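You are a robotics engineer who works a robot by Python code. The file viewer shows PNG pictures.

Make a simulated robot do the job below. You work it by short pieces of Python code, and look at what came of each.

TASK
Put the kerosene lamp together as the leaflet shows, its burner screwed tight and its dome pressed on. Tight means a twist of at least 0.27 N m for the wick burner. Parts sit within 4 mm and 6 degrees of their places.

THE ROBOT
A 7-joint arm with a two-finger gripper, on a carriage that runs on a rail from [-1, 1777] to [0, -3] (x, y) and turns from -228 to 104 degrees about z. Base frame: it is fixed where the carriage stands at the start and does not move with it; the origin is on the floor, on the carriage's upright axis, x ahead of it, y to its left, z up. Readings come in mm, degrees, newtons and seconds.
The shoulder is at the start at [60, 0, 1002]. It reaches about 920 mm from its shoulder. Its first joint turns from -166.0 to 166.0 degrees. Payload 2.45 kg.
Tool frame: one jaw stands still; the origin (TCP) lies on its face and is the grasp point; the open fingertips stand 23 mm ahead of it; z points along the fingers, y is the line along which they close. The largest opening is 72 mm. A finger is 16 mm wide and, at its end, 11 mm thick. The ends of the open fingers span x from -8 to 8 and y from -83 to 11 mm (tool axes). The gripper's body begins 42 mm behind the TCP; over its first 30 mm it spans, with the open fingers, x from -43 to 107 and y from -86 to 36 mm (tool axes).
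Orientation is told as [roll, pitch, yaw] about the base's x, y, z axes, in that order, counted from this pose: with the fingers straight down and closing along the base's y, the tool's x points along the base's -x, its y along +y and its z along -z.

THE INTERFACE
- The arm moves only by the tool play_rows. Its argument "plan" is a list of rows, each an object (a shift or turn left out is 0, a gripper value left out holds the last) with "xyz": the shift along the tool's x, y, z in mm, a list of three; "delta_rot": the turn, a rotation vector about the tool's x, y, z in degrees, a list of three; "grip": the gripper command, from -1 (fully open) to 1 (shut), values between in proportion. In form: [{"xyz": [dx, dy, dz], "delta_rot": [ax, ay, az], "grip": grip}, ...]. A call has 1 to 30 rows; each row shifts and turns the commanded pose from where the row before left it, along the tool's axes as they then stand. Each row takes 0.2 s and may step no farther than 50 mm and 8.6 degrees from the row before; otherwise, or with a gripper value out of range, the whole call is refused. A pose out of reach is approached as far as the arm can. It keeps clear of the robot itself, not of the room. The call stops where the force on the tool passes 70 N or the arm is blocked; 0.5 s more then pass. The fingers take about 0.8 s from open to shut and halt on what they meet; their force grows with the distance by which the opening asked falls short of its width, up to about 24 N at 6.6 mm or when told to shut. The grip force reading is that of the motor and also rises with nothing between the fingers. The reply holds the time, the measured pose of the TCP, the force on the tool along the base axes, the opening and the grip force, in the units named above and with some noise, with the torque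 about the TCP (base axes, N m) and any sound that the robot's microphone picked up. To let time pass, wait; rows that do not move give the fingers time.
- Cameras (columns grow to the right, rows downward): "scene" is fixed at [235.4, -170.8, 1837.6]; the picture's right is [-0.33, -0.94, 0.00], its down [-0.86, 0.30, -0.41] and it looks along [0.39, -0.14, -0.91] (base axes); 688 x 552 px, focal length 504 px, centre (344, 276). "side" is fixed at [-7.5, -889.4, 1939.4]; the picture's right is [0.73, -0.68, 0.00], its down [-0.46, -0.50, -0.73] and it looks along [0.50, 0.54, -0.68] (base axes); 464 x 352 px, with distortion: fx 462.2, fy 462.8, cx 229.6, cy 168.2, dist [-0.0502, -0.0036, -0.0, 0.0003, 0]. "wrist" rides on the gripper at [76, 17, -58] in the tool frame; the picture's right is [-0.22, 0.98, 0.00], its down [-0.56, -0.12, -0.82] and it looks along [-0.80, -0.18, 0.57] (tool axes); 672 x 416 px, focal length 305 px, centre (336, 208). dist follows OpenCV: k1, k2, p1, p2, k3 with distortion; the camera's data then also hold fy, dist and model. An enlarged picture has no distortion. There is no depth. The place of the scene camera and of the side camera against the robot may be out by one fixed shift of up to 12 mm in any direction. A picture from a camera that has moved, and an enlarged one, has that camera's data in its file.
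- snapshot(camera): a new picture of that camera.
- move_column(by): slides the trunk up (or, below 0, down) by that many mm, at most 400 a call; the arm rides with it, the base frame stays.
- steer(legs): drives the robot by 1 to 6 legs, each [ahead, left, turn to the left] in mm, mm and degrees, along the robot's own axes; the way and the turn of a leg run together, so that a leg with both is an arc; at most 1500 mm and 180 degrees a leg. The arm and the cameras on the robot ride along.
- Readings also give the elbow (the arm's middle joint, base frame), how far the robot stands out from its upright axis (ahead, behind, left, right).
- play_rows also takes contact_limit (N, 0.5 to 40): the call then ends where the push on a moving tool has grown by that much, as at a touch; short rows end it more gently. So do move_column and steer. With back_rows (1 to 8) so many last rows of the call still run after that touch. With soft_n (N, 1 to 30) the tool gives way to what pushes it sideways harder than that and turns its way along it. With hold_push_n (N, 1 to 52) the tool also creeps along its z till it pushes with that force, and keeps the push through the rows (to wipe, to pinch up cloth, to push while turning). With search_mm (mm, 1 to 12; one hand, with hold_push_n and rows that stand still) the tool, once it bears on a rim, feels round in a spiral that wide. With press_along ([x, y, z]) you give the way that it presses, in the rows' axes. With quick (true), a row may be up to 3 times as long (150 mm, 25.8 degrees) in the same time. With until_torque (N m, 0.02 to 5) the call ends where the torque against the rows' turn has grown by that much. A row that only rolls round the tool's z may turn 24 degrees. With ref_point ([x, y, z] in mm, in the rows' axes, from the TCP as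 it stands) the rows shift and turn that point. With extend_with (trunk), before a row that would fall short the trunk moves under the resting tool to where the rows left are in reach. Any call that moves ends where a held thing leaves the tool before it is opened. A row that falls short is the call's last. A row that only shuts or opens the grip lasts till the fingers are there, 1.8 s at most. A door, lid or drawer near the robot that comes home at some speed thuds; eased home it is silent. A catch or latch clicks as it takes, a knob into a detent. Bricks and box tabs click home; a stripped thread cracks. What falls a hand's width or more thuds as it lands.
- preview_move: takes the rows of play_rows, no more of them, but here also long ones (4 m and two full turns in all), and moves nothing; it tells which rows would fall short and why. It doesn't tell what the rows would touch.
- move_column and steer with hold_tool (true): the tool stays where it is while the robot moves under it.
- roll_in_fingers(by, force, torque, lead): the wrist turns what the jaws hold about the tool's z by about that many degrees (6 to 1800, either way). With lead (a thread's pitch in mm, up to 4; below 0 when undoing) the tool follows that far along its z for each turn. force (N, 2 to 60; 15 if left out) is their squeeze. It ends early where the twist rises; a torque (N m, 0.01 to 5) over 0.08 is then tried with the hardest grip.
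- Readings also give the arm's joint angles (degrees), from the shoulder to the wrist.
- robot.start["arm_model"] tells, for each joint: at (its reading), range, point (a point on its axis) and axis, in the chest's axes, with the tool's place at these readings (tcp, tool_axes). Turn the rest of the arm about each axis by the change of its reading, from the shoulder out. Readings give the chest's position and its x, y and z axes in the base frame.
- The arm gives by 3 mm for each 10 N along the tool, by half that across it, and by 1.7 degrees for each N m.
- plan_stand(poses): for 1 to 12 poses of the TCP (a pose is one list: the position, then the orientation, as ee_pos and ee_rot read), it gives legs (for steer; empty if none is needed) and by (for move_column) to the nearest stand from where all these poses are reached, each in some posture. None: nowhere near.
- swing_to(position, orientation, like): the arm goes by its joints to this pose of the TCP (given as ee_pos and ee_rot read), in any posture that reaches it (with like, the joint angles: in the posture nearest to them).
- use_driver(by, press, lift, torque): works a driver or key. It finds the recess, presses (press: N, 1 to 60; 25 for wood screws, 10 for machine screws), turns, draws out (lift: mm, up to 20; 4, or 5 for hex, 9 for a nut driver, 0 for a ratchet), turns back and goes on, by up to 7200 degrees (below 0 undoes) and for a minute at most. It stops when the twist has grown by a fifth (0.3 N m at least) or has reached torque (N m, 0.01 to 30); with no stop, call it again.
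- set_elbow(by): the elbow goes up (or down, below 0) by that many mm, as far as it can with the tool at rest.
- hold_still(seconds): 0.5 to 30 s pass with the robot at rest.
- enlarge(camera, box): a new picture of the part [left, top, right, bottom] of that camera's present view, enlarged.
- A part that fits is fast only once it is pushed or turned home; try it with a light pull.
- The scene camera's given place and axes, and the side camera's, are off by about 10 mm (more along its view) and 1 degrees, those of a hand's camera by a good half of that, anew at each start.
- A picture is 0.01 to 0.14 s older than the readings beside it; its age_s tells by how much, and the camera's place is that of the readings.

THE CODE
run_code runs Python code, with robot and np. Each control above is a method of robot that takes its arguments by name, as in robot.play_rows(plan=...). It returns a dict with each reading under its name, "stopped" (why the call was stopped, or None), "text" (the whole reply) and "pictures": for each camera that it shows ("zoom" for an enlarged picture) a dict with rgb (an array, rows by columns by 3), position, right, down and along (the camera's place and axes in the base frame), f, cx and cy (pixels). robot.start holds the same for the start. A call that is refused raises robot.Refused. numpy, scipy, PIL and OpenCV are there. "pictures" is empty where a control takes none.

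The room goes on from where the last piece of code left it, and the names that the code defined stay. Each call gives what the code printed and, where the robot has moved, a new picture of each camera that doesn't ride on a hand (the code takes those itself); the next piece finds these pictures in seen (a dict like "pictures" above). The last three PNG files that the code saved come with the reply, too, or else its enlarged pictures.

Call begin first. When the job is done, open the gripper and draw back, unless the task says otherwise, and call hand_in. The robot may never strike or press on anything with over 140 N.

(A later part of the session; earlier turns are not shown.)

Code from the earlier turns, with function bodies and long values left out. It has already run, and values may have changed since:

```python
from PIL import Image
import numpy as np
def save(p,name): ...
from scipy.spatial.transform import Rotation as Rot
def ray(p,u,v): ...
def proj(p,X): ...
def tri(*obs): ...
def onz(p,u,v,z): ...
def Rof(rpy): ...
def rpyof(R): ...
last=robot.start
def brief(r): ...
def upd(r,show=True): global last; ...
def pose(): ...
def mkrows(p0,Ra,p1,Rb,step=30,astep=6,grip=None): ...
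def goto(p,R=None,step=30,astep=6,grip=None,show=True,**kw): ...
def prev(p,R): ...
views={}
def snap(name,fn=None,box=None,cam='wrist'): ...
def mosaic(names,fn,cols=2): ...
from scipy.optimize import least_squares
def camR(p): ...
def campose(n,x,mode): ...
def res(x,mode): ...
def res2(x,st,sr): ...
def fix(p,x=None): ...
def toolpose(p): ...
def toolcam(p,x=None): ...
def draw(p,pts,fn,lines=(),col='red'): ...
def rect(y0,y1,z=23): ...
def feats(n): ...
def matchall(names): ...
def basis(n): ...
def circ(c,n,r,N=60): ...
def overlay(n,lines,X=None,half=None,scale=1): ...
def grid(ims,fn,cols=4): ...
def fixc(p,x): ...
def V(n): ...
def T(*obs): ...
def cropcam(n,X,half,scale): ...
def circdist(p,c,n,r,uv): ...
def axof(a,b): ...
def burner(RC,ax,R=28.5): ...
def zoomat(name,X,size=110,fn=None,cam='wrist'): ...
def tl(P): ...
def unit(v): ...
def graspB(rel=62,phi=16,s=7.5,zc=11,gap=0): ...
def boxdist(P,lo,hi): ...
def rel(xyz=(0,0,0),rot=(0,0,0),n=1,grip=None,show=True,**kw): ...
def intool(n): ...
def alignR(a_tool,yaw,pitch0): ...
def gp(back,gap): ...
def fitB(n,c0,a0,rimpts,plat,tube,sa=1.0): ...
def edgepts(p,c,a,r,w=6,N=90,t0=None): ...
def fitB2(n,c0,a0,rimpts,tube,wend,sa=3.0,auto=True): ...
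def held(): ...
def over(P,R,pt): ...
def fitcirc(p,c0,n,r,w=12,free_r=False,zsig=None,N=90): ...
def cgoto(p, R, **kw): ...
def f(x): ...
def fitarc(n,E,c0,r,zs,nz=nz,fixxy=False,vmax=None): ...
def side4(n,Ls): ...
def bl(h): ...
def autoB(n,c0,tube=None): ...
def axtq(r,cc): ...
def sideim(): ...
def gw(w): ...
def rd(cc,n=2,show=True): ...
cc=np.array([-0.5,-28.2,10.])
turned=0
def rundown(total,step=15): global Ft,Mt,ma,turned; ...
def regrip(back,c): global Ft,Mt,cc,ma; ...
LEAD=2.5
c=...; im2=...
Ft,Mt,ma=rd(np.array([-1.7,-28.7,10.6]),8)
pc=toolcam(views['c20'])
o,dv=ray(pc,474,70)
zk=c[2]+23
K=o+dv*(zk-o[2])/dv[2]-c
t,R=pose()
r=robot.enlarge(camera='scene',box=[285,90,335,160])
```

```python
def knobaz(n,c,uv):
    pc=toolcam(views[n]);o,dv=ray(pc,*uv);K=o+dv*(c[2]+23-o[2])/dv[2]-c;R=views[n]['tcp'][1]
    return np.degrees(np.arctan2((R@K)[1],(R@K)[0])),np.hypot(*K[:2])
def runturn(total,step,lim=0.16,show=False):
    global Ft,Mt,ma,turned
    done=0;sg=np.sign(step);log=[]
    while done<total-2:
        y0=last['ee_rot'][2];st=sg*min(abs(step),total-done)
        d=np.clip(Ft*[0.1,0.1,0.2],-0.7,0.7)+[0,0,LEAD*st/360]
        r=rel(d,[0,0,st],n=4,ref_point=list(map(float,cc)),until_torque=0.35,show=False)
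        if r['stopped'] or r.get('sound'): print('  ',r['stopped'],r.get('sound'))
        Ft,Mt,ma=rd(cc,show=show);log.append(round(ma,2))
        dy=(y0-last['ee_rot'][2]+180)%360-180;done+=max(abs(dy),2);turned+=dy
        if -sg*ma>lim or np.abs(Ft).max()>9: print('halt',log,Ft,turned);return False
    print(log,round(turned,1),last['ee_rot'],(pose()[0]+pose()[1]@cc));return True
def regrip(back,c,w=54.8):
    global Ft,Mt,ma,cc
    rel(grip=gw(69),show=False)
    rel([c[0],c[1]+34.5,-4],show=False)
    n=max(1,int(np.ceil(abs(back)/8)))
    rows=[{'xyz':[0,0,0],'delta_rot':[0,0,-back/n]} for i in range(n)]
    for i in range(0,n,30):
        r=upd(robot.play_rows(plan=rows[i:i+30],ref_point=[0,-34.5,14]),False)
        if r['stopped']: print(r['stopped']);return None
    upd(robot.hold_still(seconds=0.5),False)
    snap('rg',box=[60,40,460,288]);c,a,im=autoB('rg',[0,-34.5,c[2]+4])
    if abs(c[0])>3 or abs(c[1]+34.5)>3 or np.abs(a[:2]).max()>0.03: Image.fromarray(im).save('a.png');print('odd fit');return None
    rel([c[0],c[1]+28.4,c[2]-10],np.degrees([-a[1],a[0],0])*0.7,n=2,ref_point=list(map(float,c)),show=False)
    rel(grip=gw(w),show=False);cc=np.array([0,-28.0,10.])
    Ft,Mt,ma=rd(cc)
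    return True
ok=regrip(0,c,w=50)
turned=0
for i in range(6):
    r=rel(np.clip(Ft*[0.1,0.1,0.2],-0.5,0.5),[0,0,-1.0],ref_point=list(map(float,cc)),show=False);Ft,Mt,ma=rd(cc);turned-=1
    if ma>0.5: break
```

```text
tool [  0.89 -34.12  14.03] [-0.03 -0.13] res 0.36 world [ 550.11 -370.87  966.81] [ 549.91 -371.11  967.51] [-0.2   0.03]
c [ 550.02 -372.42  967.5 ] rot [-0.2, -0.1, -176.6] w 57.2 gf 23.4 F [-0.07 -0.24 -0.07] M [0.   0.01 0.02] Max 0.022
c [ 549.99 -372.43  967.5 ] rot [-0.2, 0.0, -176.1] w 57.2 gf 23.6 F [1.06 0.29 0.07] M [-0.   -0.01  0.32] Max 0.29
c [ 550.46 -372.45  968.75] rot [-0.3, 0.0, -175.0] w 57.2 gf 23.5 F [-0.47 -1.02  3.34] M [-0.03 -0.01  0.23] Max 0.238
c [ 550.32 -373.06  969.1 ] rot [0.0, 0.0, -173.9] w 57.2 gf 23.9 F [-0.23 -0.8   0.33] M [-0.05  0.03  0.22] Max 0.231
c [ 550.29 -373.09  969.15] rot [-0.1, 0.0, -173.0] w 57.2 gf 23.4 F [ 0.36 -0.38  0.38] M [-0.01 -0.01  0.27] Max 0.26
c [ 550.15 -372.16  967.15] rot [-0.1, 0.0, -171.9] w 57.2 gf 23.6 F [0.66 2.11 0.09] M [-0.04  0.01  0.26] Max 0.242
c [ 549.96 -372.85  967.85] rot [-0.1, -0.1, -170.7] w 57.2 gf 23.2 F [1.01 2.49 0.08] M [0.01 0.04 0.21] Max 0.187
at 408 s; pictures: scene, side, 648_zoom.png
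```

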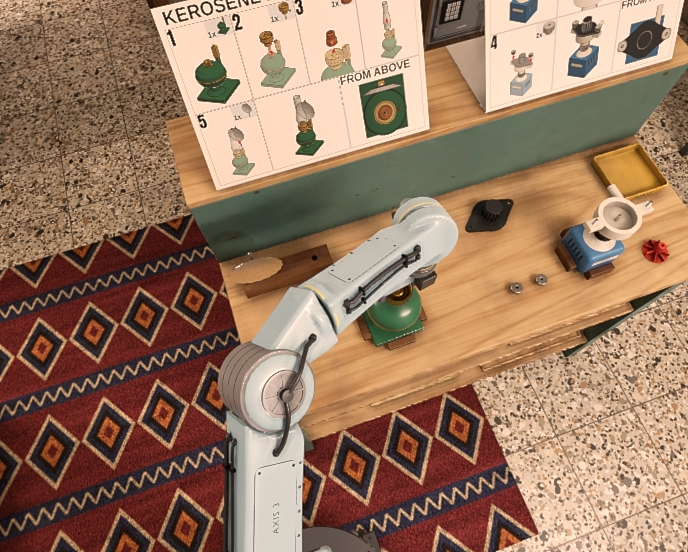

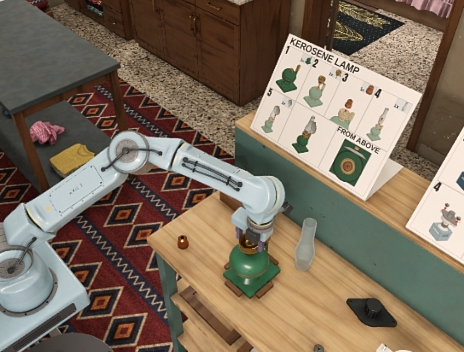

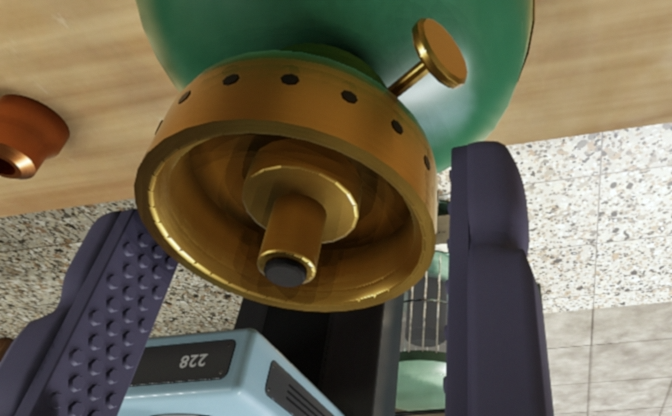

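```python
ok=runturn(219,-15,lim=0.3)
for k in range(4):
    if not ok: break
    snap('c20',box=[60,40,460,288]);c,a,im2=autoB('c20',[0,-28,10])
    ok=regrip(-225 if k<3 else -150,c,w=53)
    if ok: ok=runturn(225 if k<3 else 135,-15)
print(turned,last['joint angles'])
snap('c20',box=[60,40,460,288]);c,a,im2=autoB('c20',[0,-28,10])
Image.fromarray(im2).save('a.png');Image.fromarray(sideim()).save('b.png')
```

```text
[0.03, 0.07, -0.01, -0.01, 0.09, 0.02, 0.08, 0.04, 0.0, 0.01, 0.03, 0.06, 0.05, 0.03, 0.03] -224.8 [-0.2, 0.1, 48.1] [ 549.46 -372.24  969.7 ]
tool [ -0.18 -28.61  11.04] [-0.09  0.16] res 0.34 world [ 549.84 -371.79  967.88] [ 550.03 -372.52  968.66] [0.   0.05]
tool [  0.99 -34.93  15.12] [-0.1  0.1] res 0.34 world [ 549.7  -372.09  968.57] [ 551.16 -372.57  967.68] [-0.2  -0.18]
c [ 552.43 -372.64  968.3 ] rot [0.0, 0.0, -177.0] w 56.3 gf 11.9 F [-0.05 -0.3   0.02] M [-0.    0.01 -0.  ] Max -0.003
[0.02, 0.04, 0.01, 0.06, 0.04, 0.03, 0.04, 0.04, 0.07, 0.08, 0.05, 0.05, 0.06, 0.07, 0.02] -449.8 [-0.3, 0.1, 48.0] [ 549.24 -372.58  968.95]
tool [ -1.11 -28.21   9.95] [-0.19  0.21] res 0.33 world [ 549.2  -371.41  969.88] [ 550.14 -371.9   969.  ] [0.07 0.02]
tool [  1.25 -33.39  14.18] [0.08 0.01] res 0.34 world [ 550.35 -371.03  968.91] [ 551.14 -371.62  970.16] [-0.13 -0.12]
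c [ 549.37 -374.19  968.15] rot [0.3, 0.2, -177.0] w 57.3 gf 14.2 F [-0.04 -0.6  -0.36] M [-0.   -0.01 -0.  ] Max 0.001
[0.07, -0.02, -0.01, 0.08, 0.04, 0.05, 0.06, 0.07, 0.05, 0.08, 0.02, -0.05, 0.07, 0.07, -0.01] -674.7 [0.1, 0.0, 47.9] [ 550.56 -371.86  968.85]
tool [  0.7  -28.7    9.03] [-0.03 -0.11] res 0.32 world [ 549.58 -371.19  971.12] [ 550.61 -372.85  969.82] [-0.03  0.04]
tool [ -0.29 -34.57  12.56] [-0.01 -0.04] res 0.35 world [ 550.12 -371.08  970.41] [ 551.02 -372.7   969.24] [-0.11 -0.04]
c [ 549.87 -372.79  970.95] rot [0.3, -0.1, -176.9] w 56.3 gf 11.4 F [-0.43  0.33  0.16] M [ 0.01 -0.02  0.02] Max 0.037
[0.07, 0.0, 0.01, 0.07, 0.08, 0.07, -0.02, 0.05, 0.02, 0.05, 0.09, 0.06, 0.08, 0.03, 0.05] -899.5 [0.1, -0.2, 47.9] [ 550.29 -372.63  972.15]
tool [  0.13 -28.24   9.89] [-0.02 -0.1 ] res 0.29 world [ 549.02 -370.24  972.2 ] [ 550.37 -372.89  972.26] [ 0.01 -0.04]
tool [ -0.43 -34.45  14.98] [ 1.71 -0.14] res 0.74 world [ 549.84 -369.74  969.42] [ 549.63 -372.22  970.05] [0.06 1.6 ]
c [ 550.36 -372.24  969.65] rot [0.1, 1.4, -101.8] w 56.2 gf 11.1 F [ 1.2   3.42 -0.5 ] M [ 0.03 -0.03  0.01] Max -0.028
[0.05, 0.02, 0.05, -0.0, 0.05, 0.04, 0.01, 0.04, 0.03] -1034.4 [0.8, -0.6, 33.1] [ 550.7  -373.18  971.41]
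-1034.4 [34.6, 40.2, -3.4, 79.3, -16.6, 72.0, -91.9]
tool [  0.31 -27.66   8.27] [ 0.75 -0.79] res 0.34 world [ 548.8  -370.77  972.27] [ 550.26 -373.09  973.14] [-0.22 -0.03]
at 596 s; pictures: scene, side, a.png, b.png
```

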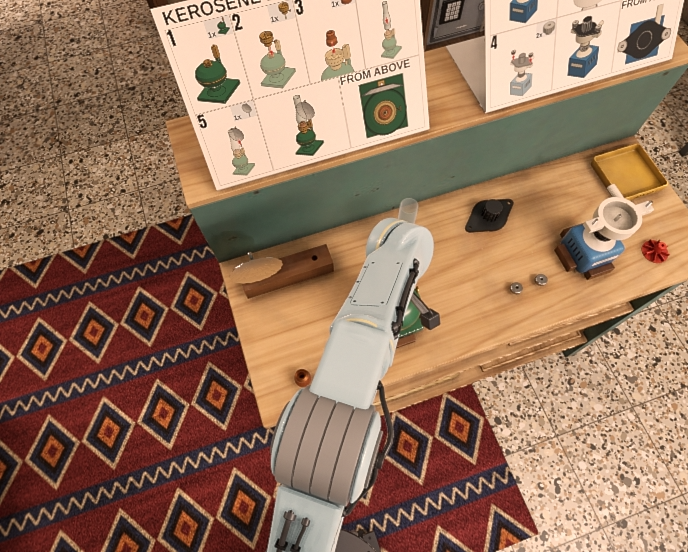

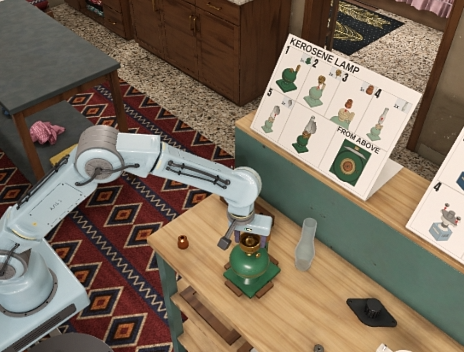

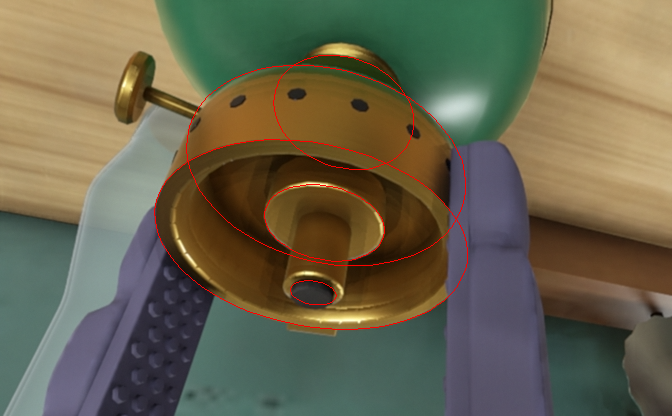

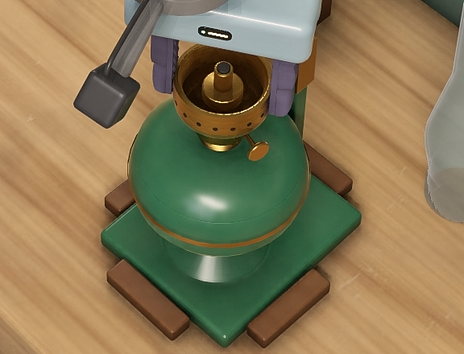

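```python
print(knobaz('c20',c,(134,87)))
def square(c):
    t,R=pose();rv=Rot.from_matrix(R.T@Rof([0,0,last['ee_rot'][2]])).as_rotvec(degrees=True)
    rel([0,0,0],rv,n=2,ref_point=list(map(float,c)),show=False)
rel(grip=gw(69),show=False);square(c)
ok=regrip(-20,c,w=50)
ok=runturn(28,-7,show=True)
if ok: ok=runturn(20,-2,lim=0.14,show=True)
snap('c21',box=[60,40,460,288]);c,a,im2=autoB('c21',[0,-28,10])
Image.fromarray(im2).save('a.png');Image.fromarray(sideim()).save('b.png')
```

```text
(np.float64(-103.88627387211747), np.float64(39.918683768679465))
tool [ -0.44 -34.99  13.27] [0.26 0.07] res 0.37 world [ 549.91 -369.65  972.5 ] [ 550.62 -372.28  972.33] [-0.17  0.15]
c [ 549.61 -373.56  973.65] rot [0.1, -0.1, 13.0] w 57.3 gf 23.5 F [-0.82  2.24  0.03] M [ 0.01  0.02 -0.02] Max 0.003
c [ 550.74 -371.51  971.45] rot [0.1, -0.1, 19.9] w 57.3 gf 23.2 F [-1.2   0.62 -2.41] M [-0.02 -0.01 -0.  ] Max 0.028
c [ 550.47 -371.62  972.8 ] rot [0.0, -0.1, 27.1] w 57.3 gf 23.4 F [-1.9  -0.05 -2.85] M [-0.01 -0.    0.05] Max 0.098
c [ 550.12 -371.75  973.65] rot [0.1, -0.2, 34.1] w 57.3 gf 23.2 F [-1.92  2.   -3.35] M [-0.    0.02  0.  ] Max 0.054
c [ 550.8  -371.71  971.4 ] rot [0.0, -0.2, 41.0] w 57.3 gf 23.4 F [-1.58 -1.4  -0.36] M [ 0.02 -0.02 -0.  ] Max 0.044
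[0.03, 0.1, 0.05, 0.04] -1062.4 [0.0, -0.2, 41.0] [ 550.8  -371.71  971.4 ]
c [ 548.71 -371.34  972.55] rot [0.1, -0.2, 43.0] w 57.3 gf 23.5 F [ 0.14 -0.14  0.3 ] M [ 0.   -0.    0.01] Max 0.011
c [ 549.71 -372.69  974.1 ] rot [0.0, -0.1, 45.0] w 57.3 gf 23.4 F [ 0.77 -2.16 -0.08] M [0.07 0.04 0.03] Max 0.008
c [ 549.68 -372.12  973.95] rot [-0.1, 0.1, 47.0] w 57.3 gf 23.7 F [ 0.31 -0.28 -0.23] M [-0.02 -0.03  0.01] Max -0.004
c [ 551.01 -372.21  972.55] rot [0.3, 0.1, 49.1] w 57.3 gf 24.0 F [ 0.99 -0.22 -0.18] M [-0.05  0.03  0.03] Max 0.002
c [ 549.79 -372.13  973.4 ] rot [0.2, -0.2, 51.1] w 57.3 gf 23.3 F [-1.04  0.11 -0.14] M [ 0.02 -0.07 -0.02] Max 0.009
c [ 550.01 -373.2   974.8 ] rot [0.4, -0.3, 52.9] w 57.3 gf 23.2 F [-1.9   0.8   0.77] M [-0.07 -0.08 -0.07] Max -0.017
c [ 550.39 -373.26  973.35] rot [0.1, -0.1, 55.2] w 57.3 gf 23.9 F [-0.18  0.01  0.71] M [-0.03 -0.02  0.01] Max 0.01
c [ 550.77 -372.4   972.4 ] rot [0.2, 0.1, 57.1] w 57.3 gf 23.4 F [-0.13  0.36  0.68] M [-0.01 -0.   -0.01] Max -0.001
c [ 550.46 -371.68  972.35] rot [0.3, -0.1, 59.0] w 57.3 gf 22.9 F [0.06 0.04 0.21] M [-0.  0.  0.] Max -0.002
[0.01, 0.01, -0.0, 0.0, 0.01, -0.02, 0.01, -0.0, -0.0] -1080.4 [0.3, -0.1, 59.0] [ 550.46 -371.68  972.35]
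tool [  0.43 -28.6   10.3 ] [ 0.04 -0.1 ] res 0.34 world [ 550.49 -370.31  972.51] [ 550.76 -372.35  972.05] [-0.02  0.09]
at 630 s; pictures: scene, side, a.png, b.png
```

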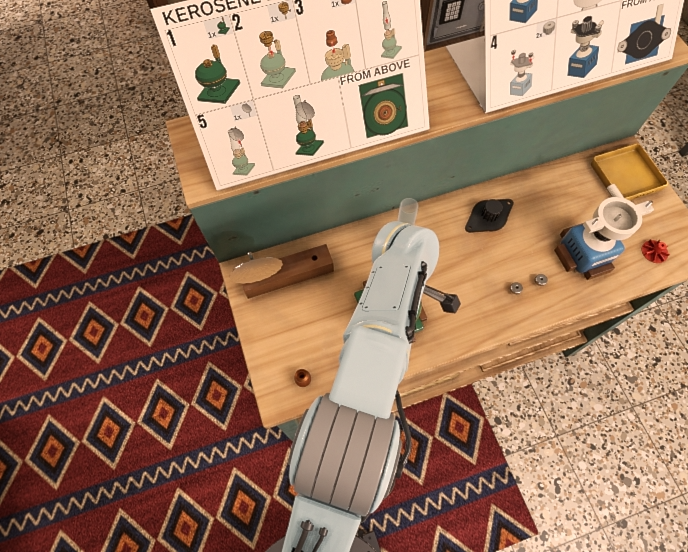

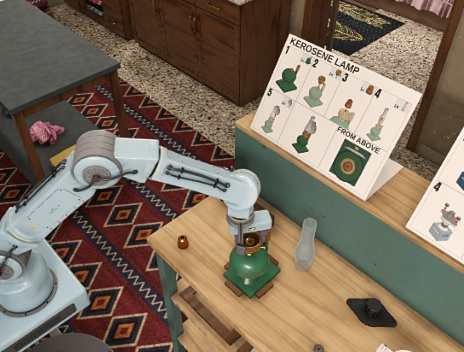

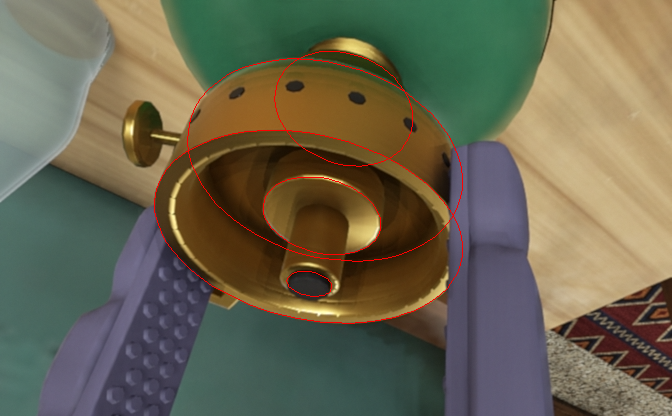

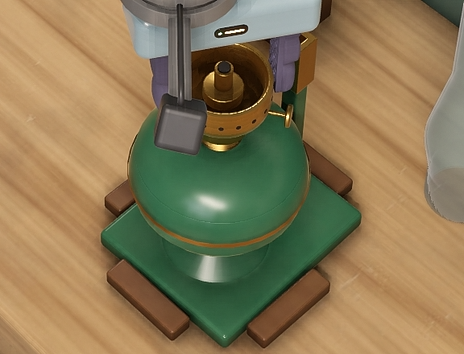

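```python
az,rr=knobaz('c21',c,(141,133));print(az,rr)
cc=c.copy()
rel([0,0,-4],n=2,contact_limit=5);Ft,Mt,ma=rd(cc)
rel([0,0,0],[0,0,az+92],n=8,ref_point=list(map(float,cc)));square(cc);Ft,Mt,ma=rd(cc)
for i in range(10):
    rel(np.r_[np.clip(Ft[:2]*0.15,-0.5,0.5),0.8],show=False);Ft,Mt,ma=rd(cc)
    if Ft[2]<-2.5: break
snap('c22',box=[60,40,460,288]);c,a,im2=autoB('c22',[0,-28,10])
Image.fromarray(im2).save('a.png');Image.fromarray(sideim()).save('b.png')
```

```text
-59.081955819325515 39.43245117058378
t 630.8 pos [525.8, -357.6, 988.0] rot [0.2, -0.1, 59.0] F [-0.7, -0.6, 0.1] M [0.03, 0.01, 0.02] w 57.3 gf 23.8 stop None
c [ 550.1  -372.62  977.7 ] rot [0.2, -0.1, 59.1] w 57.3 gf 24.2 F [-0.54 -0.15  0.81] M [ 0.   -0.    0.01] Max 0.031
t 633.9 pos [539.2, -346.3, 986.9] rot [0.1, 0.0, 26.1] F [0.4, -0.4, -0.5] M [0.01, 0.02, 0.02] w 57.3 gf 23.5 stop None
c [ 550.13 -373.74  977.55] rot [0.1, 0.0, 26.2] w 57.3 gf 23.8 F [-0.13 -0.07  0.75] M [-0.02  0.02 -0.02] Max -0.021
c [ 550.13 -373.74  977.25] rot [0.1, 0.0, 26.2] w 57.3 gf 23.2 F [-0.15 -0.16  0.83] M [-0.02 -0.02  0.  ] Max 0.009
c [ 550.93 -373.04  976.55] rot [0.1, 0.0, 26.2] w 57.3 gf 23.7 F [-0.22  0.31  0.74] M [-0.03  0.01  0.02] Max 0.021
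c [ 549.63 -373.44  974.85] rot [0.1, 0.0, 26.2] w 57.3 gf 23.3 F [-0.19  0.29  1.02] M [-0.03  0.    0.  ] Max 0.005
c [ 551.23 -373.14  973.25] rot [0.1, 0.0, 26.2] w 57.3 gf 23.3 F [-0.29 -0.09  0.86] M [-0.04 -0.02  0.01] Max 0.018
c [ 551.23 -373.14  973.25] rot [0.1, 0.0, 26.2] w 57.3 gf 23.4 F [-0.11 -0.16  0.96] M [-0.04  0.    0.02] Max 0.018
c [ 549.57 -372.56  972.65] rot [0.1, 0.1, 26.1] w 57.3 gf 23.6 F [ 2.09  0.72 -0.33] M [-0.04  0.06  0.05] Max -0.01
c [ 549.57 -372.46  972.65] rot [0.1, 0.1, 26.1] w 57.3 gf 23.4 F [ 0.53 -0.38 -2.56] M [-0.02  0.07  0.09] Max 0.07
tool [  0.59 -28.44  10.29] [-0.   -0.05] res 0.33 world [ 549.52 -371.28  972.51] [ 549.36 -372.39  972.66] [-0.09  0.07]
at 646 s; pictures: scene, side, a.png, b.png
```

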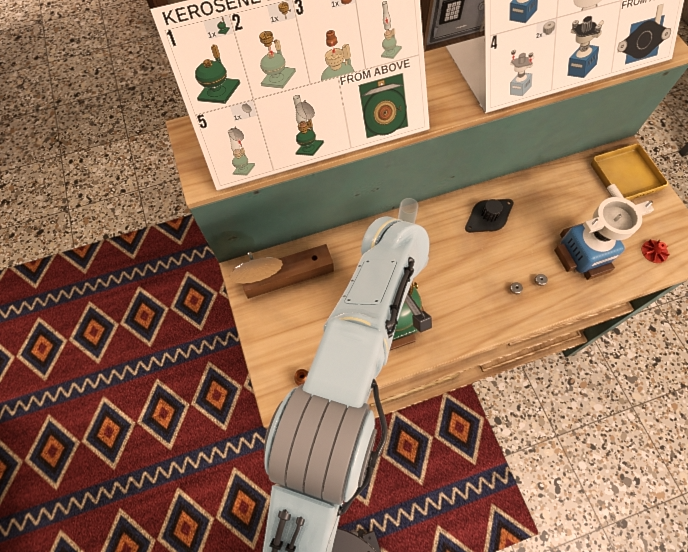

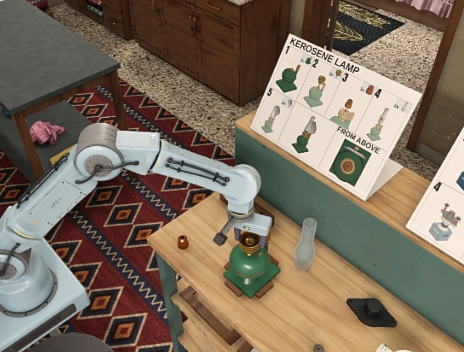

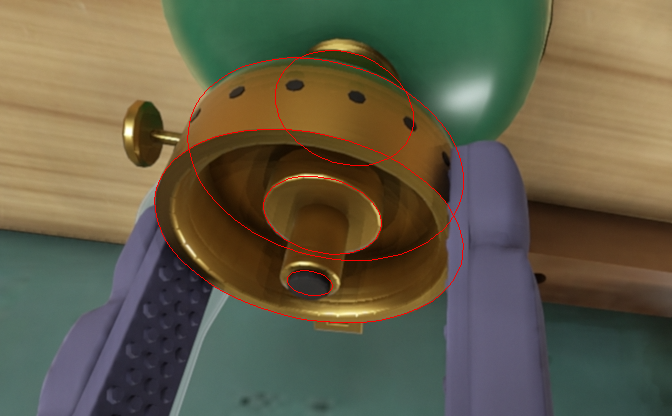

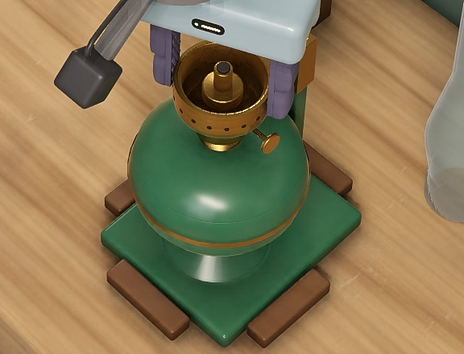

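```python
turned=0
for i in range(12):
    y0=last['ee_rot'][2]
    d=np.clip((Ft-[0,0,-3])*[0.1,0.1,0.15],-0.5,0.5)
    r=rel(d,[0,0,3],n=2,ref_point=list(map(float,cc)),show=False);Ft,Mt,ma=rd(cc,3)
    if r.get('sound'): print(r['sound'])
    turned+=(y0-last['ee_rot'][2]+180)%360-180
    if abs(ma)>0.16: break
print(turned)
```

```text
c [ 549.25 -371.99  973.9 ] rot [0.2, 0.0, 23.4] w 57.3 gf 23.5 F [-0.83 -2.54 -2.5 ] M [-0.03  0.02 -0.07] Max -0.042
c [ 551.49 -372.95  973.1 ] rot [0.2, 0.1, 20.3] w 57.3 gf 23.8 F [-0.18  1.4  -0.14] M [-0.    0.01 -0.02] Max -0.012
c [ 550.22 -373.02  974.1 ] rot [0.2, 0.1, 17.2] w 57.3 gf 23.6 F [-0.96  2.02 -2.62] M [-0.01 -0.01 -0.07] Max -0.04
c [ 551.14 -371.66  971.8 ] rot [0.2, 0.0, 14.5] w 57.3 gf 23.5 F [-3.6   0.11 -2.32] M [-0.03  0.   -0.14] Max -0.034
c [ 549.66 -372.    972.8 ] rot [0.2, 0.1, 11.3] w 57.3 gf 23.4 F [-0.12  2.37 -4.41] M [-0.02  0.02 -0.06] Max -0.058
c [ 550.6  -372.43  972.4 ] rot [0.2, 0.0, 8.3] w 57.3 gf 23.6 F [-1.52 -0.02 -2.57] M [ 0.   -0.01 -0.12] Max -0.077
c [ 550.57 -371.37  971.75] rot [0.3, 0.2, 5.3] w 57.3 gf 23.8 F [ 1.7   2.51 -5.12] M [-0.03  0.01 -0.03] Max -0.076
c [ 550.18 -372.06  973.3 ] rot [0.2, 0.2, 2.1] w 57.3 gf 23.3 F [ 0.82  2.89 -3.22] M [-0.02 -0.03 -0.02] Max -0.048
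c [ 550.2  -371.96  971.8 ] rot [0.2, 0.1, -0.7] w 57.3 gf 23.6 F [ 0.97  1.48 -3.35] M [-0.02 -0.01 -0.04] Max -0.069
c [ 550.13 -372.7   971.65] rot [0.1, 0.0, -3.7] w 57.3 gf 23.3 F [-1.49 -1.68 -3.04] M [-0.07  0.01 -0.09] Max -0.05
c [ 549.69 -372.03  972.25] rot [0.1, 0.0, -6.8] w 57.3 gf 23.6 F [-0.57  0.96 -2.49] M [-0.05 -0.   -0.09] Max -0.071
c [ 550.4  -371.97  971.9 ] rot [0.2, 0.1, -9.8] w 57.3 gf 23.8 F [ 2.03  0.71 -2.74] M [-0.03 -0.    0.01] Max -0.048
35.89999999999995
at 672 s; pictures: scene, side
```

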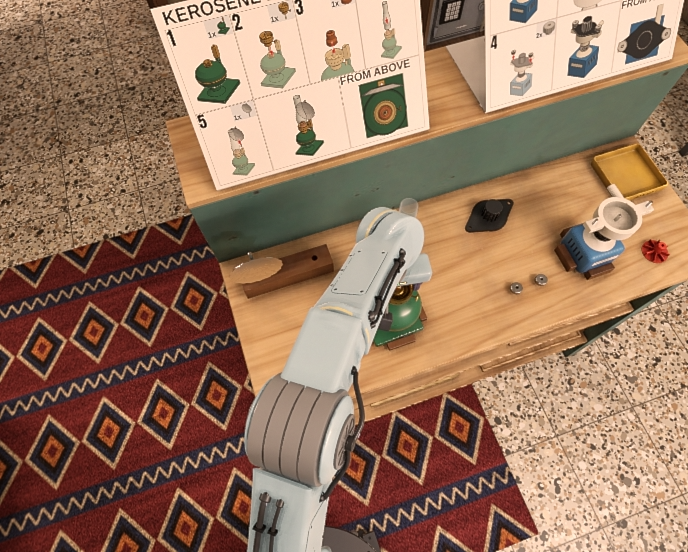

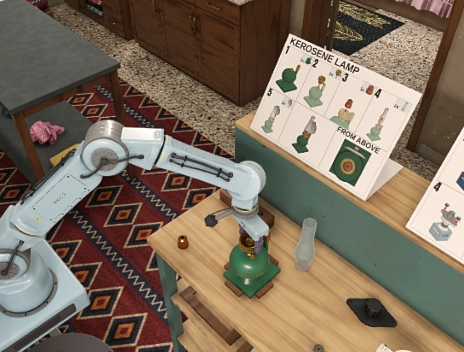

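```python
def autoB(n,c0,tube=None,tilt=0.3):
    pc=toolcam(views[n]);best=None;t,R=toolpose(views[n]);t2,R2=views[n]['tcp'];a0=R2.T@[0,0,-1]
    for dc in([0,0,0],[1.5,0,0],[-1.5,0,0],[0,1.5,0],[0,-1.5,0],[0,0,1.5],[0,0,-1.5]):
        c=np.array(c0,float)+dc;a=a0.copy()
        for w in(10,6,4,3):
            E=edgepts(pc,c,a,28.8,w);E2=edgepts(pc,c+7.84*a,a,11.8,min(w,5),40)
            def un(x): return x[:3],unit([np.radians(x[3]),np.radians(x[4]),1])
            def f(x):
                c,a=un(x);return np.r_[circdist(pc,c,a,28.8,E)/0.15,circdist(pc,c+7.84*a,a,11.8,E2)/0.3,(x[3:]-np.degrees(a0[:2]))/(0.1 if w>5 else tilt)]
            s=least_squares(f,np.r_[c,np.degrees(a[:2])],jac='3-point',loss='cauchy');c,a=un(s.x)
        m=np.median(np.abs(s.fun))
        if best is None or m<best[0]: best=(m,c,a)
        if m<0.45: break
    m,c,a=best
    print('tool',c,a[:2]*57.3,'res',m.round(2),'world',t+R@c,t2+R2@c,(R@a)[:2]*57.3)
    return c,a,draw(pc,[],None,[circ(c,a,28.8),circ(c+7.84*a,a,11.8),circ(c-8.45*a,a,4.1),circ(c+19*a,a,28.8),circ(c+42*a,a,16.5)])
ok=runturn(165,15)
for k in range(4):
    if not ok: break
    snap('c20',box=[60,40,460,288]);c,a,im2=autoB('c20',[0,-28,10])
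    ok=regrip(225,c,w=54)
    if ok: ok=runturn(225 if k<3 else 155,15)
print(turned,last['joint angles'])
snap('c20',box=[60,40,460,288]);c,a,im2=autoB('c20',[0,-28,10])
Image.fromarray(im2).save('a.png');Image.fromarray(sideim()).save('b.png')
```

```text
[-0.03, -0.07, -0.03, -0.02, -0.09, -0.05, -0.06, -0.05, 0.02, -0.03, -0.07] 201.0 [0.2, 0.2, -174.9] [ 550.82 -370.91  971.4 ]
tool [  0.43 -28.6   10.41] [-0.19 -0.18] res 0.34 world [ 549.95 -371.44  970.99] [ 550.83 -370.91  971.29] [-0.03 -0.06]
tool [ -3.12 -36.15  18.27] [-0.96 -1.97] res 0.43 world [ 554.02 -367.    968.74] [ 554.61 -368.86  968.03] [ 1.8  -0.47]
odd fit
200.99999999999994 [37.9, 38.4, 1.6, 81.7, -20.8, 70.6, -105.8]
tool [  0.72 -31.13  11.44] [-0.09  3.63] res 0.97 world [ 547.74 -366.76  975.61] [ 548.33 -368.62  974.9 ] [-3.07  2.43]
at 703 s; pictures: scene, side, a.png, b.png
```

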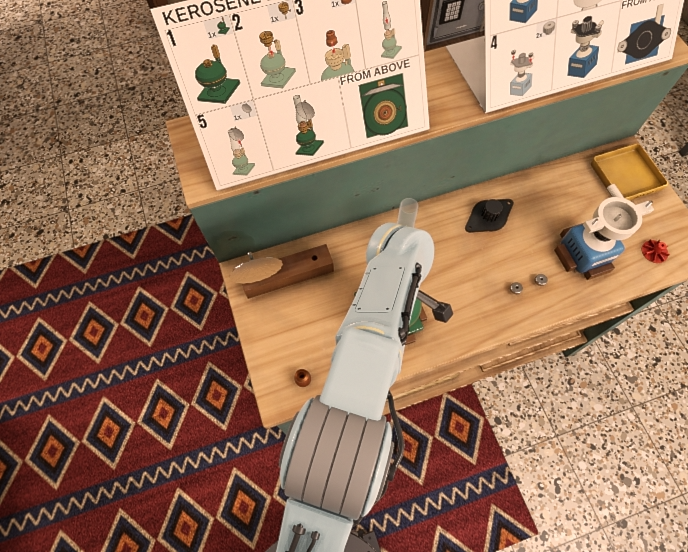

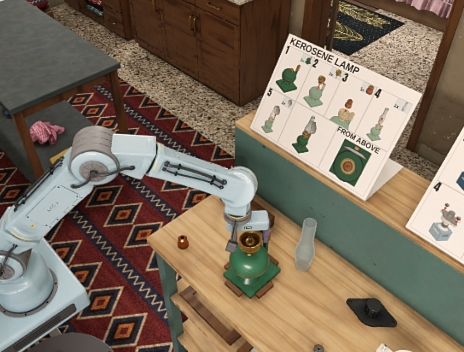

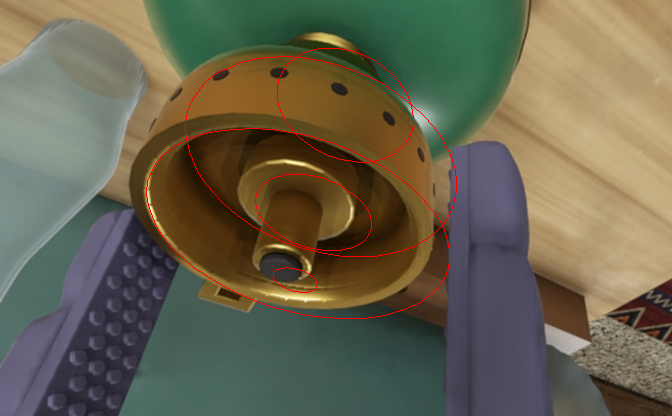

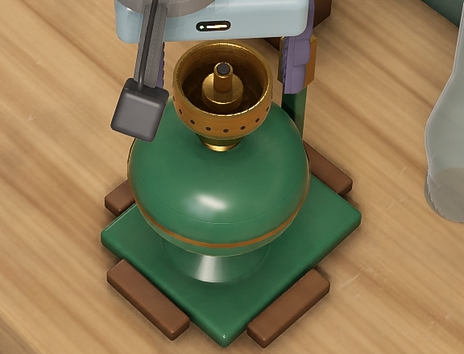

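```python
def autoB(n,c0,tube=None,tilt=0.3):
    pc=toolcam(views[n]);best=None;t,R=toolpose(views[n]);t2,R2=views[n]['tcp'];a0=R2.T@[0,0,-1]
    for dc in([0,0,0],[1.5,0,0],[-1.5,0,0],[0,1.5,0],[0,-1.5,0],[0,0,1.5],[0,0,-1.5],[2,0,-2],[2,-2,0],[-2,0,2]):
        c=np.array(c0,float)+dc;a=a0.copy()
        for w in(10,6,4,3):
            E=edgepts(pc,c,a,28.8,w);E2=edgepts(pc,c+7.84*a,a,11.8,min(w,5),40)
            def un(x): return x[:3],unit([np.radians(x[3]),np.radians(x[4]),1])
            def f(x):
                c,a=un(x);return np.r_[circdist(pc,c,a,28.8,E)/0.15,circdist(pc,c+7.84*a,a,11.8,E2)/0.3,(x[3:]-np.degrees(a0[:2]))/(0.1 if w>5 else tilt)]
            s=least_squares(f,np.r_[c,np.degrees(a[:2])],jac='3-point',loss='cauchy');c,a=un(s.x)
        m=np.median(np.abs(s.fun))+0.3*max(0,np.degrees(np.linalg.norm(a-a0))-0.4)
        if best is None or m<best[0]: best=(m,c,a)
        if m<0.40: break
    m,c,a=best
    print('tool',c,a[:2]*57.3,'res',round(m,2),'world',t+R@c,t2+R2@c,(R@a)[:2]*57.3)
    return c,a,draw(pc,[],None,[circ(c,a,28.8),circ(c+7.84*a,a,11.8),circ(c-8.45*a,a,4.1),circ(c+19*a,a,28.8),circ(c+42*a,a,16.5)])
c,a,im=autoB('c20',[0,-34.5,14.4]);Image.fromarray(im).save('a.png')
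def finishgrip(c,a,w):
    global Ft,Mt,ma,cc
    rel([c[0],c[1]+28.4,c[2]-10],np.degrees([-a[1],a[0],0])*0.7,n=2,ref_point=list(map(float,c)),show=False)
    rel(grip=gw(w),show=False);cc=np.array([0,-28.0,10.]);Ft,Mt,ma=rd(cc)
ok=abs(c[0])<2.5 and abs(c[1]+34.5)<2 and np.abs(a[:2]).max()<0.015
if ok:
    finishgrip(c,a,54);ok=runturn(225,15)
for k in range(3):
    if not ok: break
    snap('c20',box=[60,40,460,288]);c,a,im2=autoB('c20',[0,-28,10])
    ok=regrip(225,c,w=54)
    if ok: ok=runturn(225 if k<2 else 155,15)
print(turned,last['joint angles'])
Image.fromarray(sideim()).save('b.png')
```

```text
tool [  1.81 -34.59  14.5 ] [-0.14 -0.22] res 0.33 world [ 549.69 -369.8   972.54] [ 550.28 -371.66  971.82] [-0.06  0.01]
c [ 548.81 -371.69  970.25] rot [-0.3, -0.2, 50.3] w 56.6 gf 9.4 F [ 0.16 -0.56  0.12] M [-0.01  0.01  0.  ] Max 0.0
[-0.04, 0.04, -0.05, -0.03, -0.01, -0.07, -0.06, -0.03, -0.02, -0.04, -0.03, -0.04, -0.04, -0.02, -0.03] 426.1 [0.0, -0.1, -174.8] [ 551.44 -371.32  969.2 ]
tool [ -0.22 -28.19   9.61] [-0.08 -0.14] res 0.37 world [ 550.23 -370.23  971.94] [ 551.21 -371.14  969.59] [-0.07  0.09]
tool [  0.84 -33.89  14.3 ] [-0.18 -0.09] res 0.32 world [ 551.31 -370.62  970.19] [ 549.75 -372.32  970.9 ] [ 0.11 -0.12]
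c [ 549.3  -371.17  970.  ] rot [-0.2, -0.3, 50.3] w 57.5 gf 11.8 F [ 0.7  -0.43  0.05] M [-0.01 -0.   -0.  ] Max -0.024
[-0.03, -0.03, -0.06, -0.06, -0.04, -0.01, -0.03, -0.05, -0.01, -0.03, -0.04, -0.05, 0.03, -0.08, -0.01] 651.1 [0.1, 0.2, -174.7] [ 550.65 -373.33  969.75]
tool [ -0.16 -28.81  10.66] [-0.34 -0.11] res 0.36 world [ 548.73 -371.08  969.17] [ 550.42 -372.54  969.08] [-0.12  0.01]
tool [  1.38 -34.39  15.05] [0.12 0.08] res 0.32 world [ 548.81 -370.38  968.69] [ 549.33 -372.94  969.27] [-0.03 -0.12]
c [ 548.94 -373.32  969.75] rot [-0.1, -0.1, 50.2] w 56.3 gf 7.3 F [ 2.39 -1.36 -0.08] M [-0.02  0.   -0.  ] Max -0.072
[0.01, 0.01, -0.07, -0.04, -0.07, -0.0, 0.01, -0.06, 0.01, -0.06, -0.06, -0.06, -0.08, -0.07, 0.02] 875.7 [0.0, 0.3, -174.4] [ 549.82 -372.13  967.9 ]
tool [ -0.28 -27.96  10.72] [-0.36  0.01] res 0.33 world [ 550.05 -370.86  967.57] [ 549.55 -372.19  967.18] [-0.13 -0.05]
tool [  1.46 -33.65  16.08] [0.21 0.11] res 0.34 world [ 549.52 -370.4   969.33] [ 548.4  -371.51  967.58] [-0.03 -0.07]
c [ 548.07 -372.78  967.15] rot [-0.1, -0.1, 50.3] w 57.8 gf 11.8 F [-0.16 -0.09 -0.16] M [-0.02  0.02  0.04] Max 0.04
[0.0, -0.05, -0.06, -0.06, -0.02, 0.01, -0.05, -0.0, -0.08, -0.09, -0.01] 1030.8 [0.0, -0.1, -104.8] [ 550.72 -370.56  967.1 ]
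1030.7999999999995 [18.4, 52.7, -38.4, 64.4, 6.0, 86.1, 25.4]
at 857 s; pictures: scene, side, a.png, b.png
```

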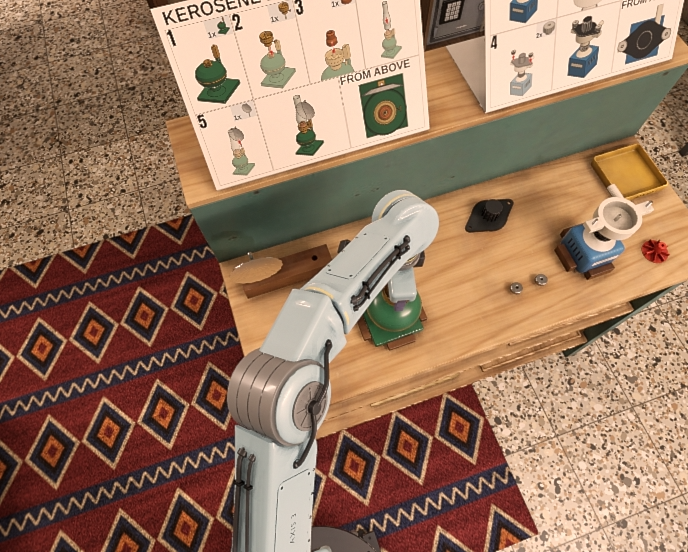

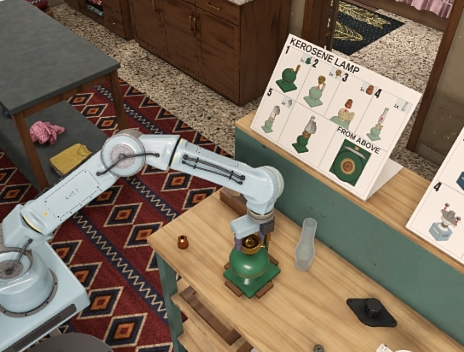

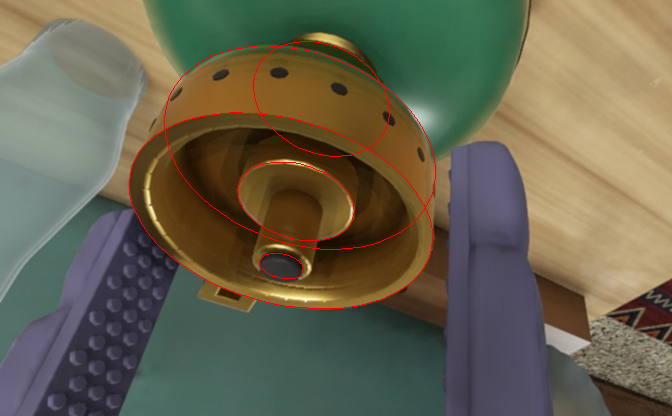

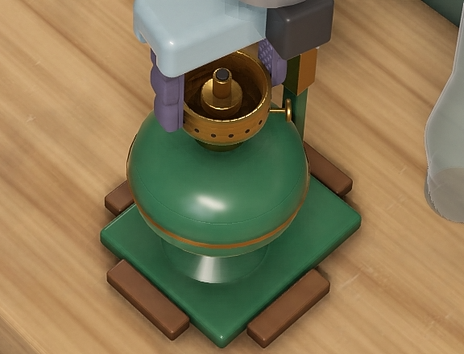

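```python
snap('c20',box=[60,40,460,288]);c,a,im2=autoB('c20',[0,-28,10])
ok=regrip(180,c,w=50)
if ok: ok=runturn(20,5,show=True)
for i in range(30):
    if not ok: break
    y0=last['ee_rot'][2]
    st=2.0 if ma>-0.25 else 1.0
    r=rel(np.clip(Ft*[0.1,0.1,0.15],-0.5,0.5),[0,0,st],n=2,ref_point=list(map(float,cc)),show=False)
    if r.get('sound'): print(r['sound'])
    Ft,Mt,ma=rd(cc,4);turned+=(y0-last['ee_rot'][2]+180)%360-180
    if ma<-0.34: break
print(turned);Ft,Mt,ma=rd(cc,10)
snap('c23',box=[60,0,460,248]);c,a,im2=autoB('c23',[0,-28,10])
Image.fromarray(im2).save('a.png');Image.fromarray(sideim()).save('b.png')
```

```text
tool [ -0.75 -28.75   9.41] [ 0.03 -0.14] res 0.31 world [ 550.4  -371.06  966.29] [ 549.8  -371.09  967.69] [-0.18 -0.07]
tool [  1.06 -34.55  13.96] [-0.16 -0.09] res 0.35 world [ 550.42 -372.08  968.07] [ 549.58 -372.83  967.28] [-0.01 -0.06]
c [ 548.95 -371.62  967.65] rot [-0.1, 0.1, 74.9] w 57.3 gf 23.3 F [-0.58  3.63 -0.1 ] M [ 0.   -0.01 -0.01] Max 0.006
c [ 548.63 -371.94  967.3 ] rot [-0.2, 0.2, 70.6] w 57.3 gf 23.2 F [-2.27  0.   -2.38] M [-0.02  0.01 -0.12] Max -0.052
c [ 548.92 -371.85  967.95] rot [-0.3, 0.1, 65.5] w 57.3 gf 23.8 F [-1.15 -3.08 -0.48] M [-0.05  0.   -0.08] Max -0.043
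c [ 549.56 -372.6   967.1 ] rot [-0.2, -0.1, 60.7] w 57.3 gf 23.9 F [-2.74 -0.42 -0.25] M [-0.03 -0.05 -0.1 ] Max -0.023
c [ 549.21 -371.87  967.7 ] rot [-0.2, 0.2, 55.6] w 57.3 gf 23.5 F [ 0.74 -1.19 -0.22] M [ 0.   -0.01 -0.02] Max -0.041
[-0.05, -0.04, -0.02, -0.04] 1050.1 [-0.2, 0.2, 55.6] [ 549.21 -371.87  967.7 ]
c [ 549.38 -371.22  967.95] rot [-0.1, -0.2, 53.3] w 57.3 gf 23.2 F [ 0.67  3.06 -0.08] M [ 0.03  0.03 -0.02] Max -0.034
c [ 548.96 -370.22  967.1 ] rot [-0.2, -0.2, 51.5] w 57.3 gf 23.3 F [-0.06 -3.01 -0.08] M [-0.01 -0.01 -0.16] Max -0.158
c [ 549.89 -372.14  967.5 ] rot [-0.2, -0.3, 49.3] w 57.3 gf 23.7 F [-0.6  -0.07 -0.32] M [-0.02 -0.02 -0.2 ] Max -0.18
c [ 549.46 -372.57  966.65] rot [-0.3, -0.1, 47.7] w 57.3 gf 23.8 F [ 1.27 -1.84 -0.26] M [ 0.   -0.01 -0.19] Max -0.23
c [ 549.23 -372.21  966.  ] rot [-0.2, -0.3, 45.5] w 57.3 gf 23.9 F [-1.04 -3.42  1.96] M [ 0.02 -0.   -0.26] Max -0.226
c [ 547.62 -372.02  968.2 ] rot [-0.2, -0.1, 43.8] w 57.3 gf 23.6 F [-1.28 -0.14 -0.22] M [ 0.01  0.   -0.32] Max -0.287
c [ 547.6  -372.01  968.2 ] rot [-0.2, -0.2, 42.6] w 57.3 gf 23.6 F [-0.61 -0.01 -0.11] M [ 0.02  0.01 -0.34] Max -0.318
c [ 549.59 -371.27  968.75] rot [-0.1, -0.1, 41.8] w 57.3 gf 23.5 F [ 0.48  2.72 -2.47] M [-0.   -0.   -0.32] Max -0.336
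c [ 549.73 -371.31  968.8 ] rot [-0.2, -0.1, 40.8] w 57.3 gf 23.4 F [-0.04  2.88 -0.11] M [ 0.04 -0.01 -0.34] Max -0.339
c [ 549.07 -371.52  967.7 ] rot [-0.2, -0.2, 39.8] w 57.3 gf 23.8 F [-0.82  0.21 -0.12] M [ 0.01 -0.03 -0.4 ] Max -0.382
1065.8999999999992
c [ 549.07 -371.52  967.7 ] rot [-0.2, -0.2, 39.8] w 57.3 gf 23.4 F [-0.73  0.1   0.02] M [ 0.01 -0.   -0.37] Max -0.347
tool [  0.02 -28.63  10.54] [0.15 0.19] res 0.33 world [ 548.65 -370.86  967.43] [ 549.46 -372.01  967.16] [0.06 0.12]
at 907 s; pictures: scene, side, a.png, b.png
```

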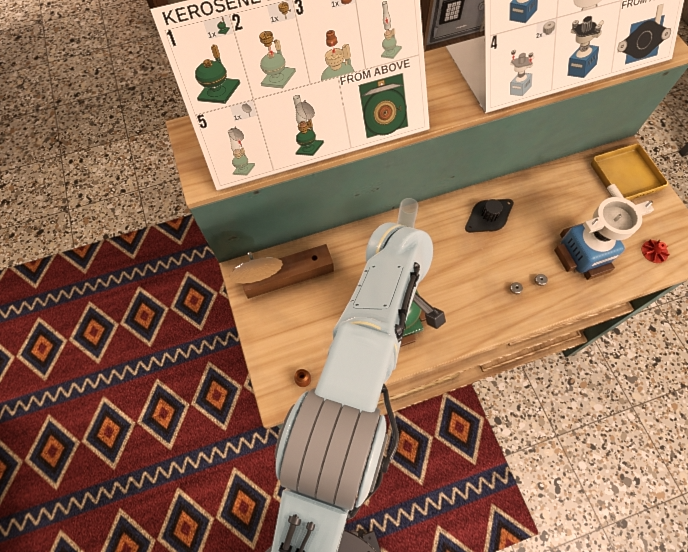

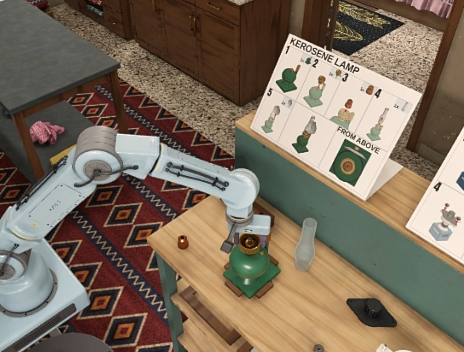

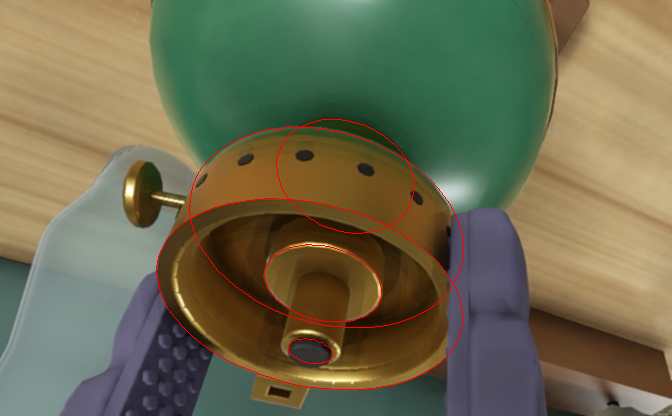

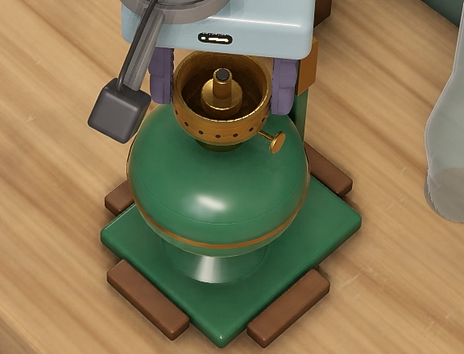

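```python
print(knobaz('c23',c,(141,193)))
pc=toolcam(views['c23']);o,dv=ray(pc,279,392);R=pose()[1]
K=o+dv*(c[2]+20-o[2])/dv[2]-c;K=R@K;print(K,np.hypot(*K[:2]),np.degrees(np.arctan2(K[1],K[0])))
```

```text
(np.float64(-81.154397554986), np.float64(39.34074723852248))
[ 71.31   0.39 -19.65] 71.31196070198483 0.3134059968237496
at 907 s; pictures: none, as the robot has not moved
```

```python
for i in range(4):
    r=rel(np.clip(Ft*[0.1,0.1,0.15],-0.5,0.5),[0,0,1.05],n=2,ref_point=list(map(float,cc)),show=False)
    if r.get('sound'): print(r['sound'])
    Ft,Mt,ma=rd(cc,6)
    if ma<-0.43: break
snap('c23',box=[60,0,460,248]);c,a,im2=autoB('c23',[0,-28,10])
rel(grip=-1);rel([0,5,0]);upd(robot.hold_still(seconds=0.5))
snap('c24',box=[60,0,460,248]);c,a,im2=autoB('c24',[0,-33.5,10.5])
Image.fromarray(im2).save('a.png')
```

```text
c [ 548.36 -371.28  967.8 ] rot [-0.2, -0.1, 39.0] w 57.3 gf 23.3 F [0.27 2.56 0.02] M [ 0.02 -0.02 -0.35] Max -0.361
c [ 548.77 -372.56  968.  ] rot [-0.2, -0.2, 37.7] w 57.3 gf 23.6 F [-1.39  0.35 -0.06] M [ 0.   -0.   -0.41] Max -0.369
c [ 549.31 -373.08  966.8 ] rot [-0.2, -0.1, 36.3] w 57.3 gf 23.1 F [ 1.34 -2.15 -0.18] M [ 0.    0.01 -0.3 ] Max -0.336
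c [ 549.62 -372.37  968.65] rot [-0.1, -0.1, 35.6] w 57.3 gf 23.2 F [ 1.23  2.32 -0.23] M [-0.    0.02 -0.36] Max -0.394
tool [  0.19 -28.62  10.56] [0.09 0.14] res 0.33 world [ 549.86 -370.93  966.39] [ 549.83 -372.99  968.09] [-0.05  0.13]
t 922.1 pos [533.2, -349.3, 978.6] rot [-0.1, -0.1, 35.1] F [-0.8, 0.1, 0.0] M [0.0, 0.01, 0.0] w 72.2 gf 0.1 stop None
t 922.7 pos [530.9, -345.9, 978.7] rot [-0.1, 0.0, 35.0] F [0.0, -0.9, 0.4] M [0.0, -0.01, 0.03] w 72.2 gf 0.0 stop None
t 923.2 pos [531.0, -346.0, 978.8] rot [-0.1, -0.1, 35.1] F [0.1, -0.1, -1.4] M [0.0, 0.02, 0.01] w 72.2 gf 0.1 stop None
tool [ -0.37 -33.57  11.4 ] [0.12 0.12] res 0.32 world [ 549.81 -372.57  966.91] [ 550.63 -373.26  967.46] [0.09 0.04]
at 923 s; pictures: scene, side, a.png
```

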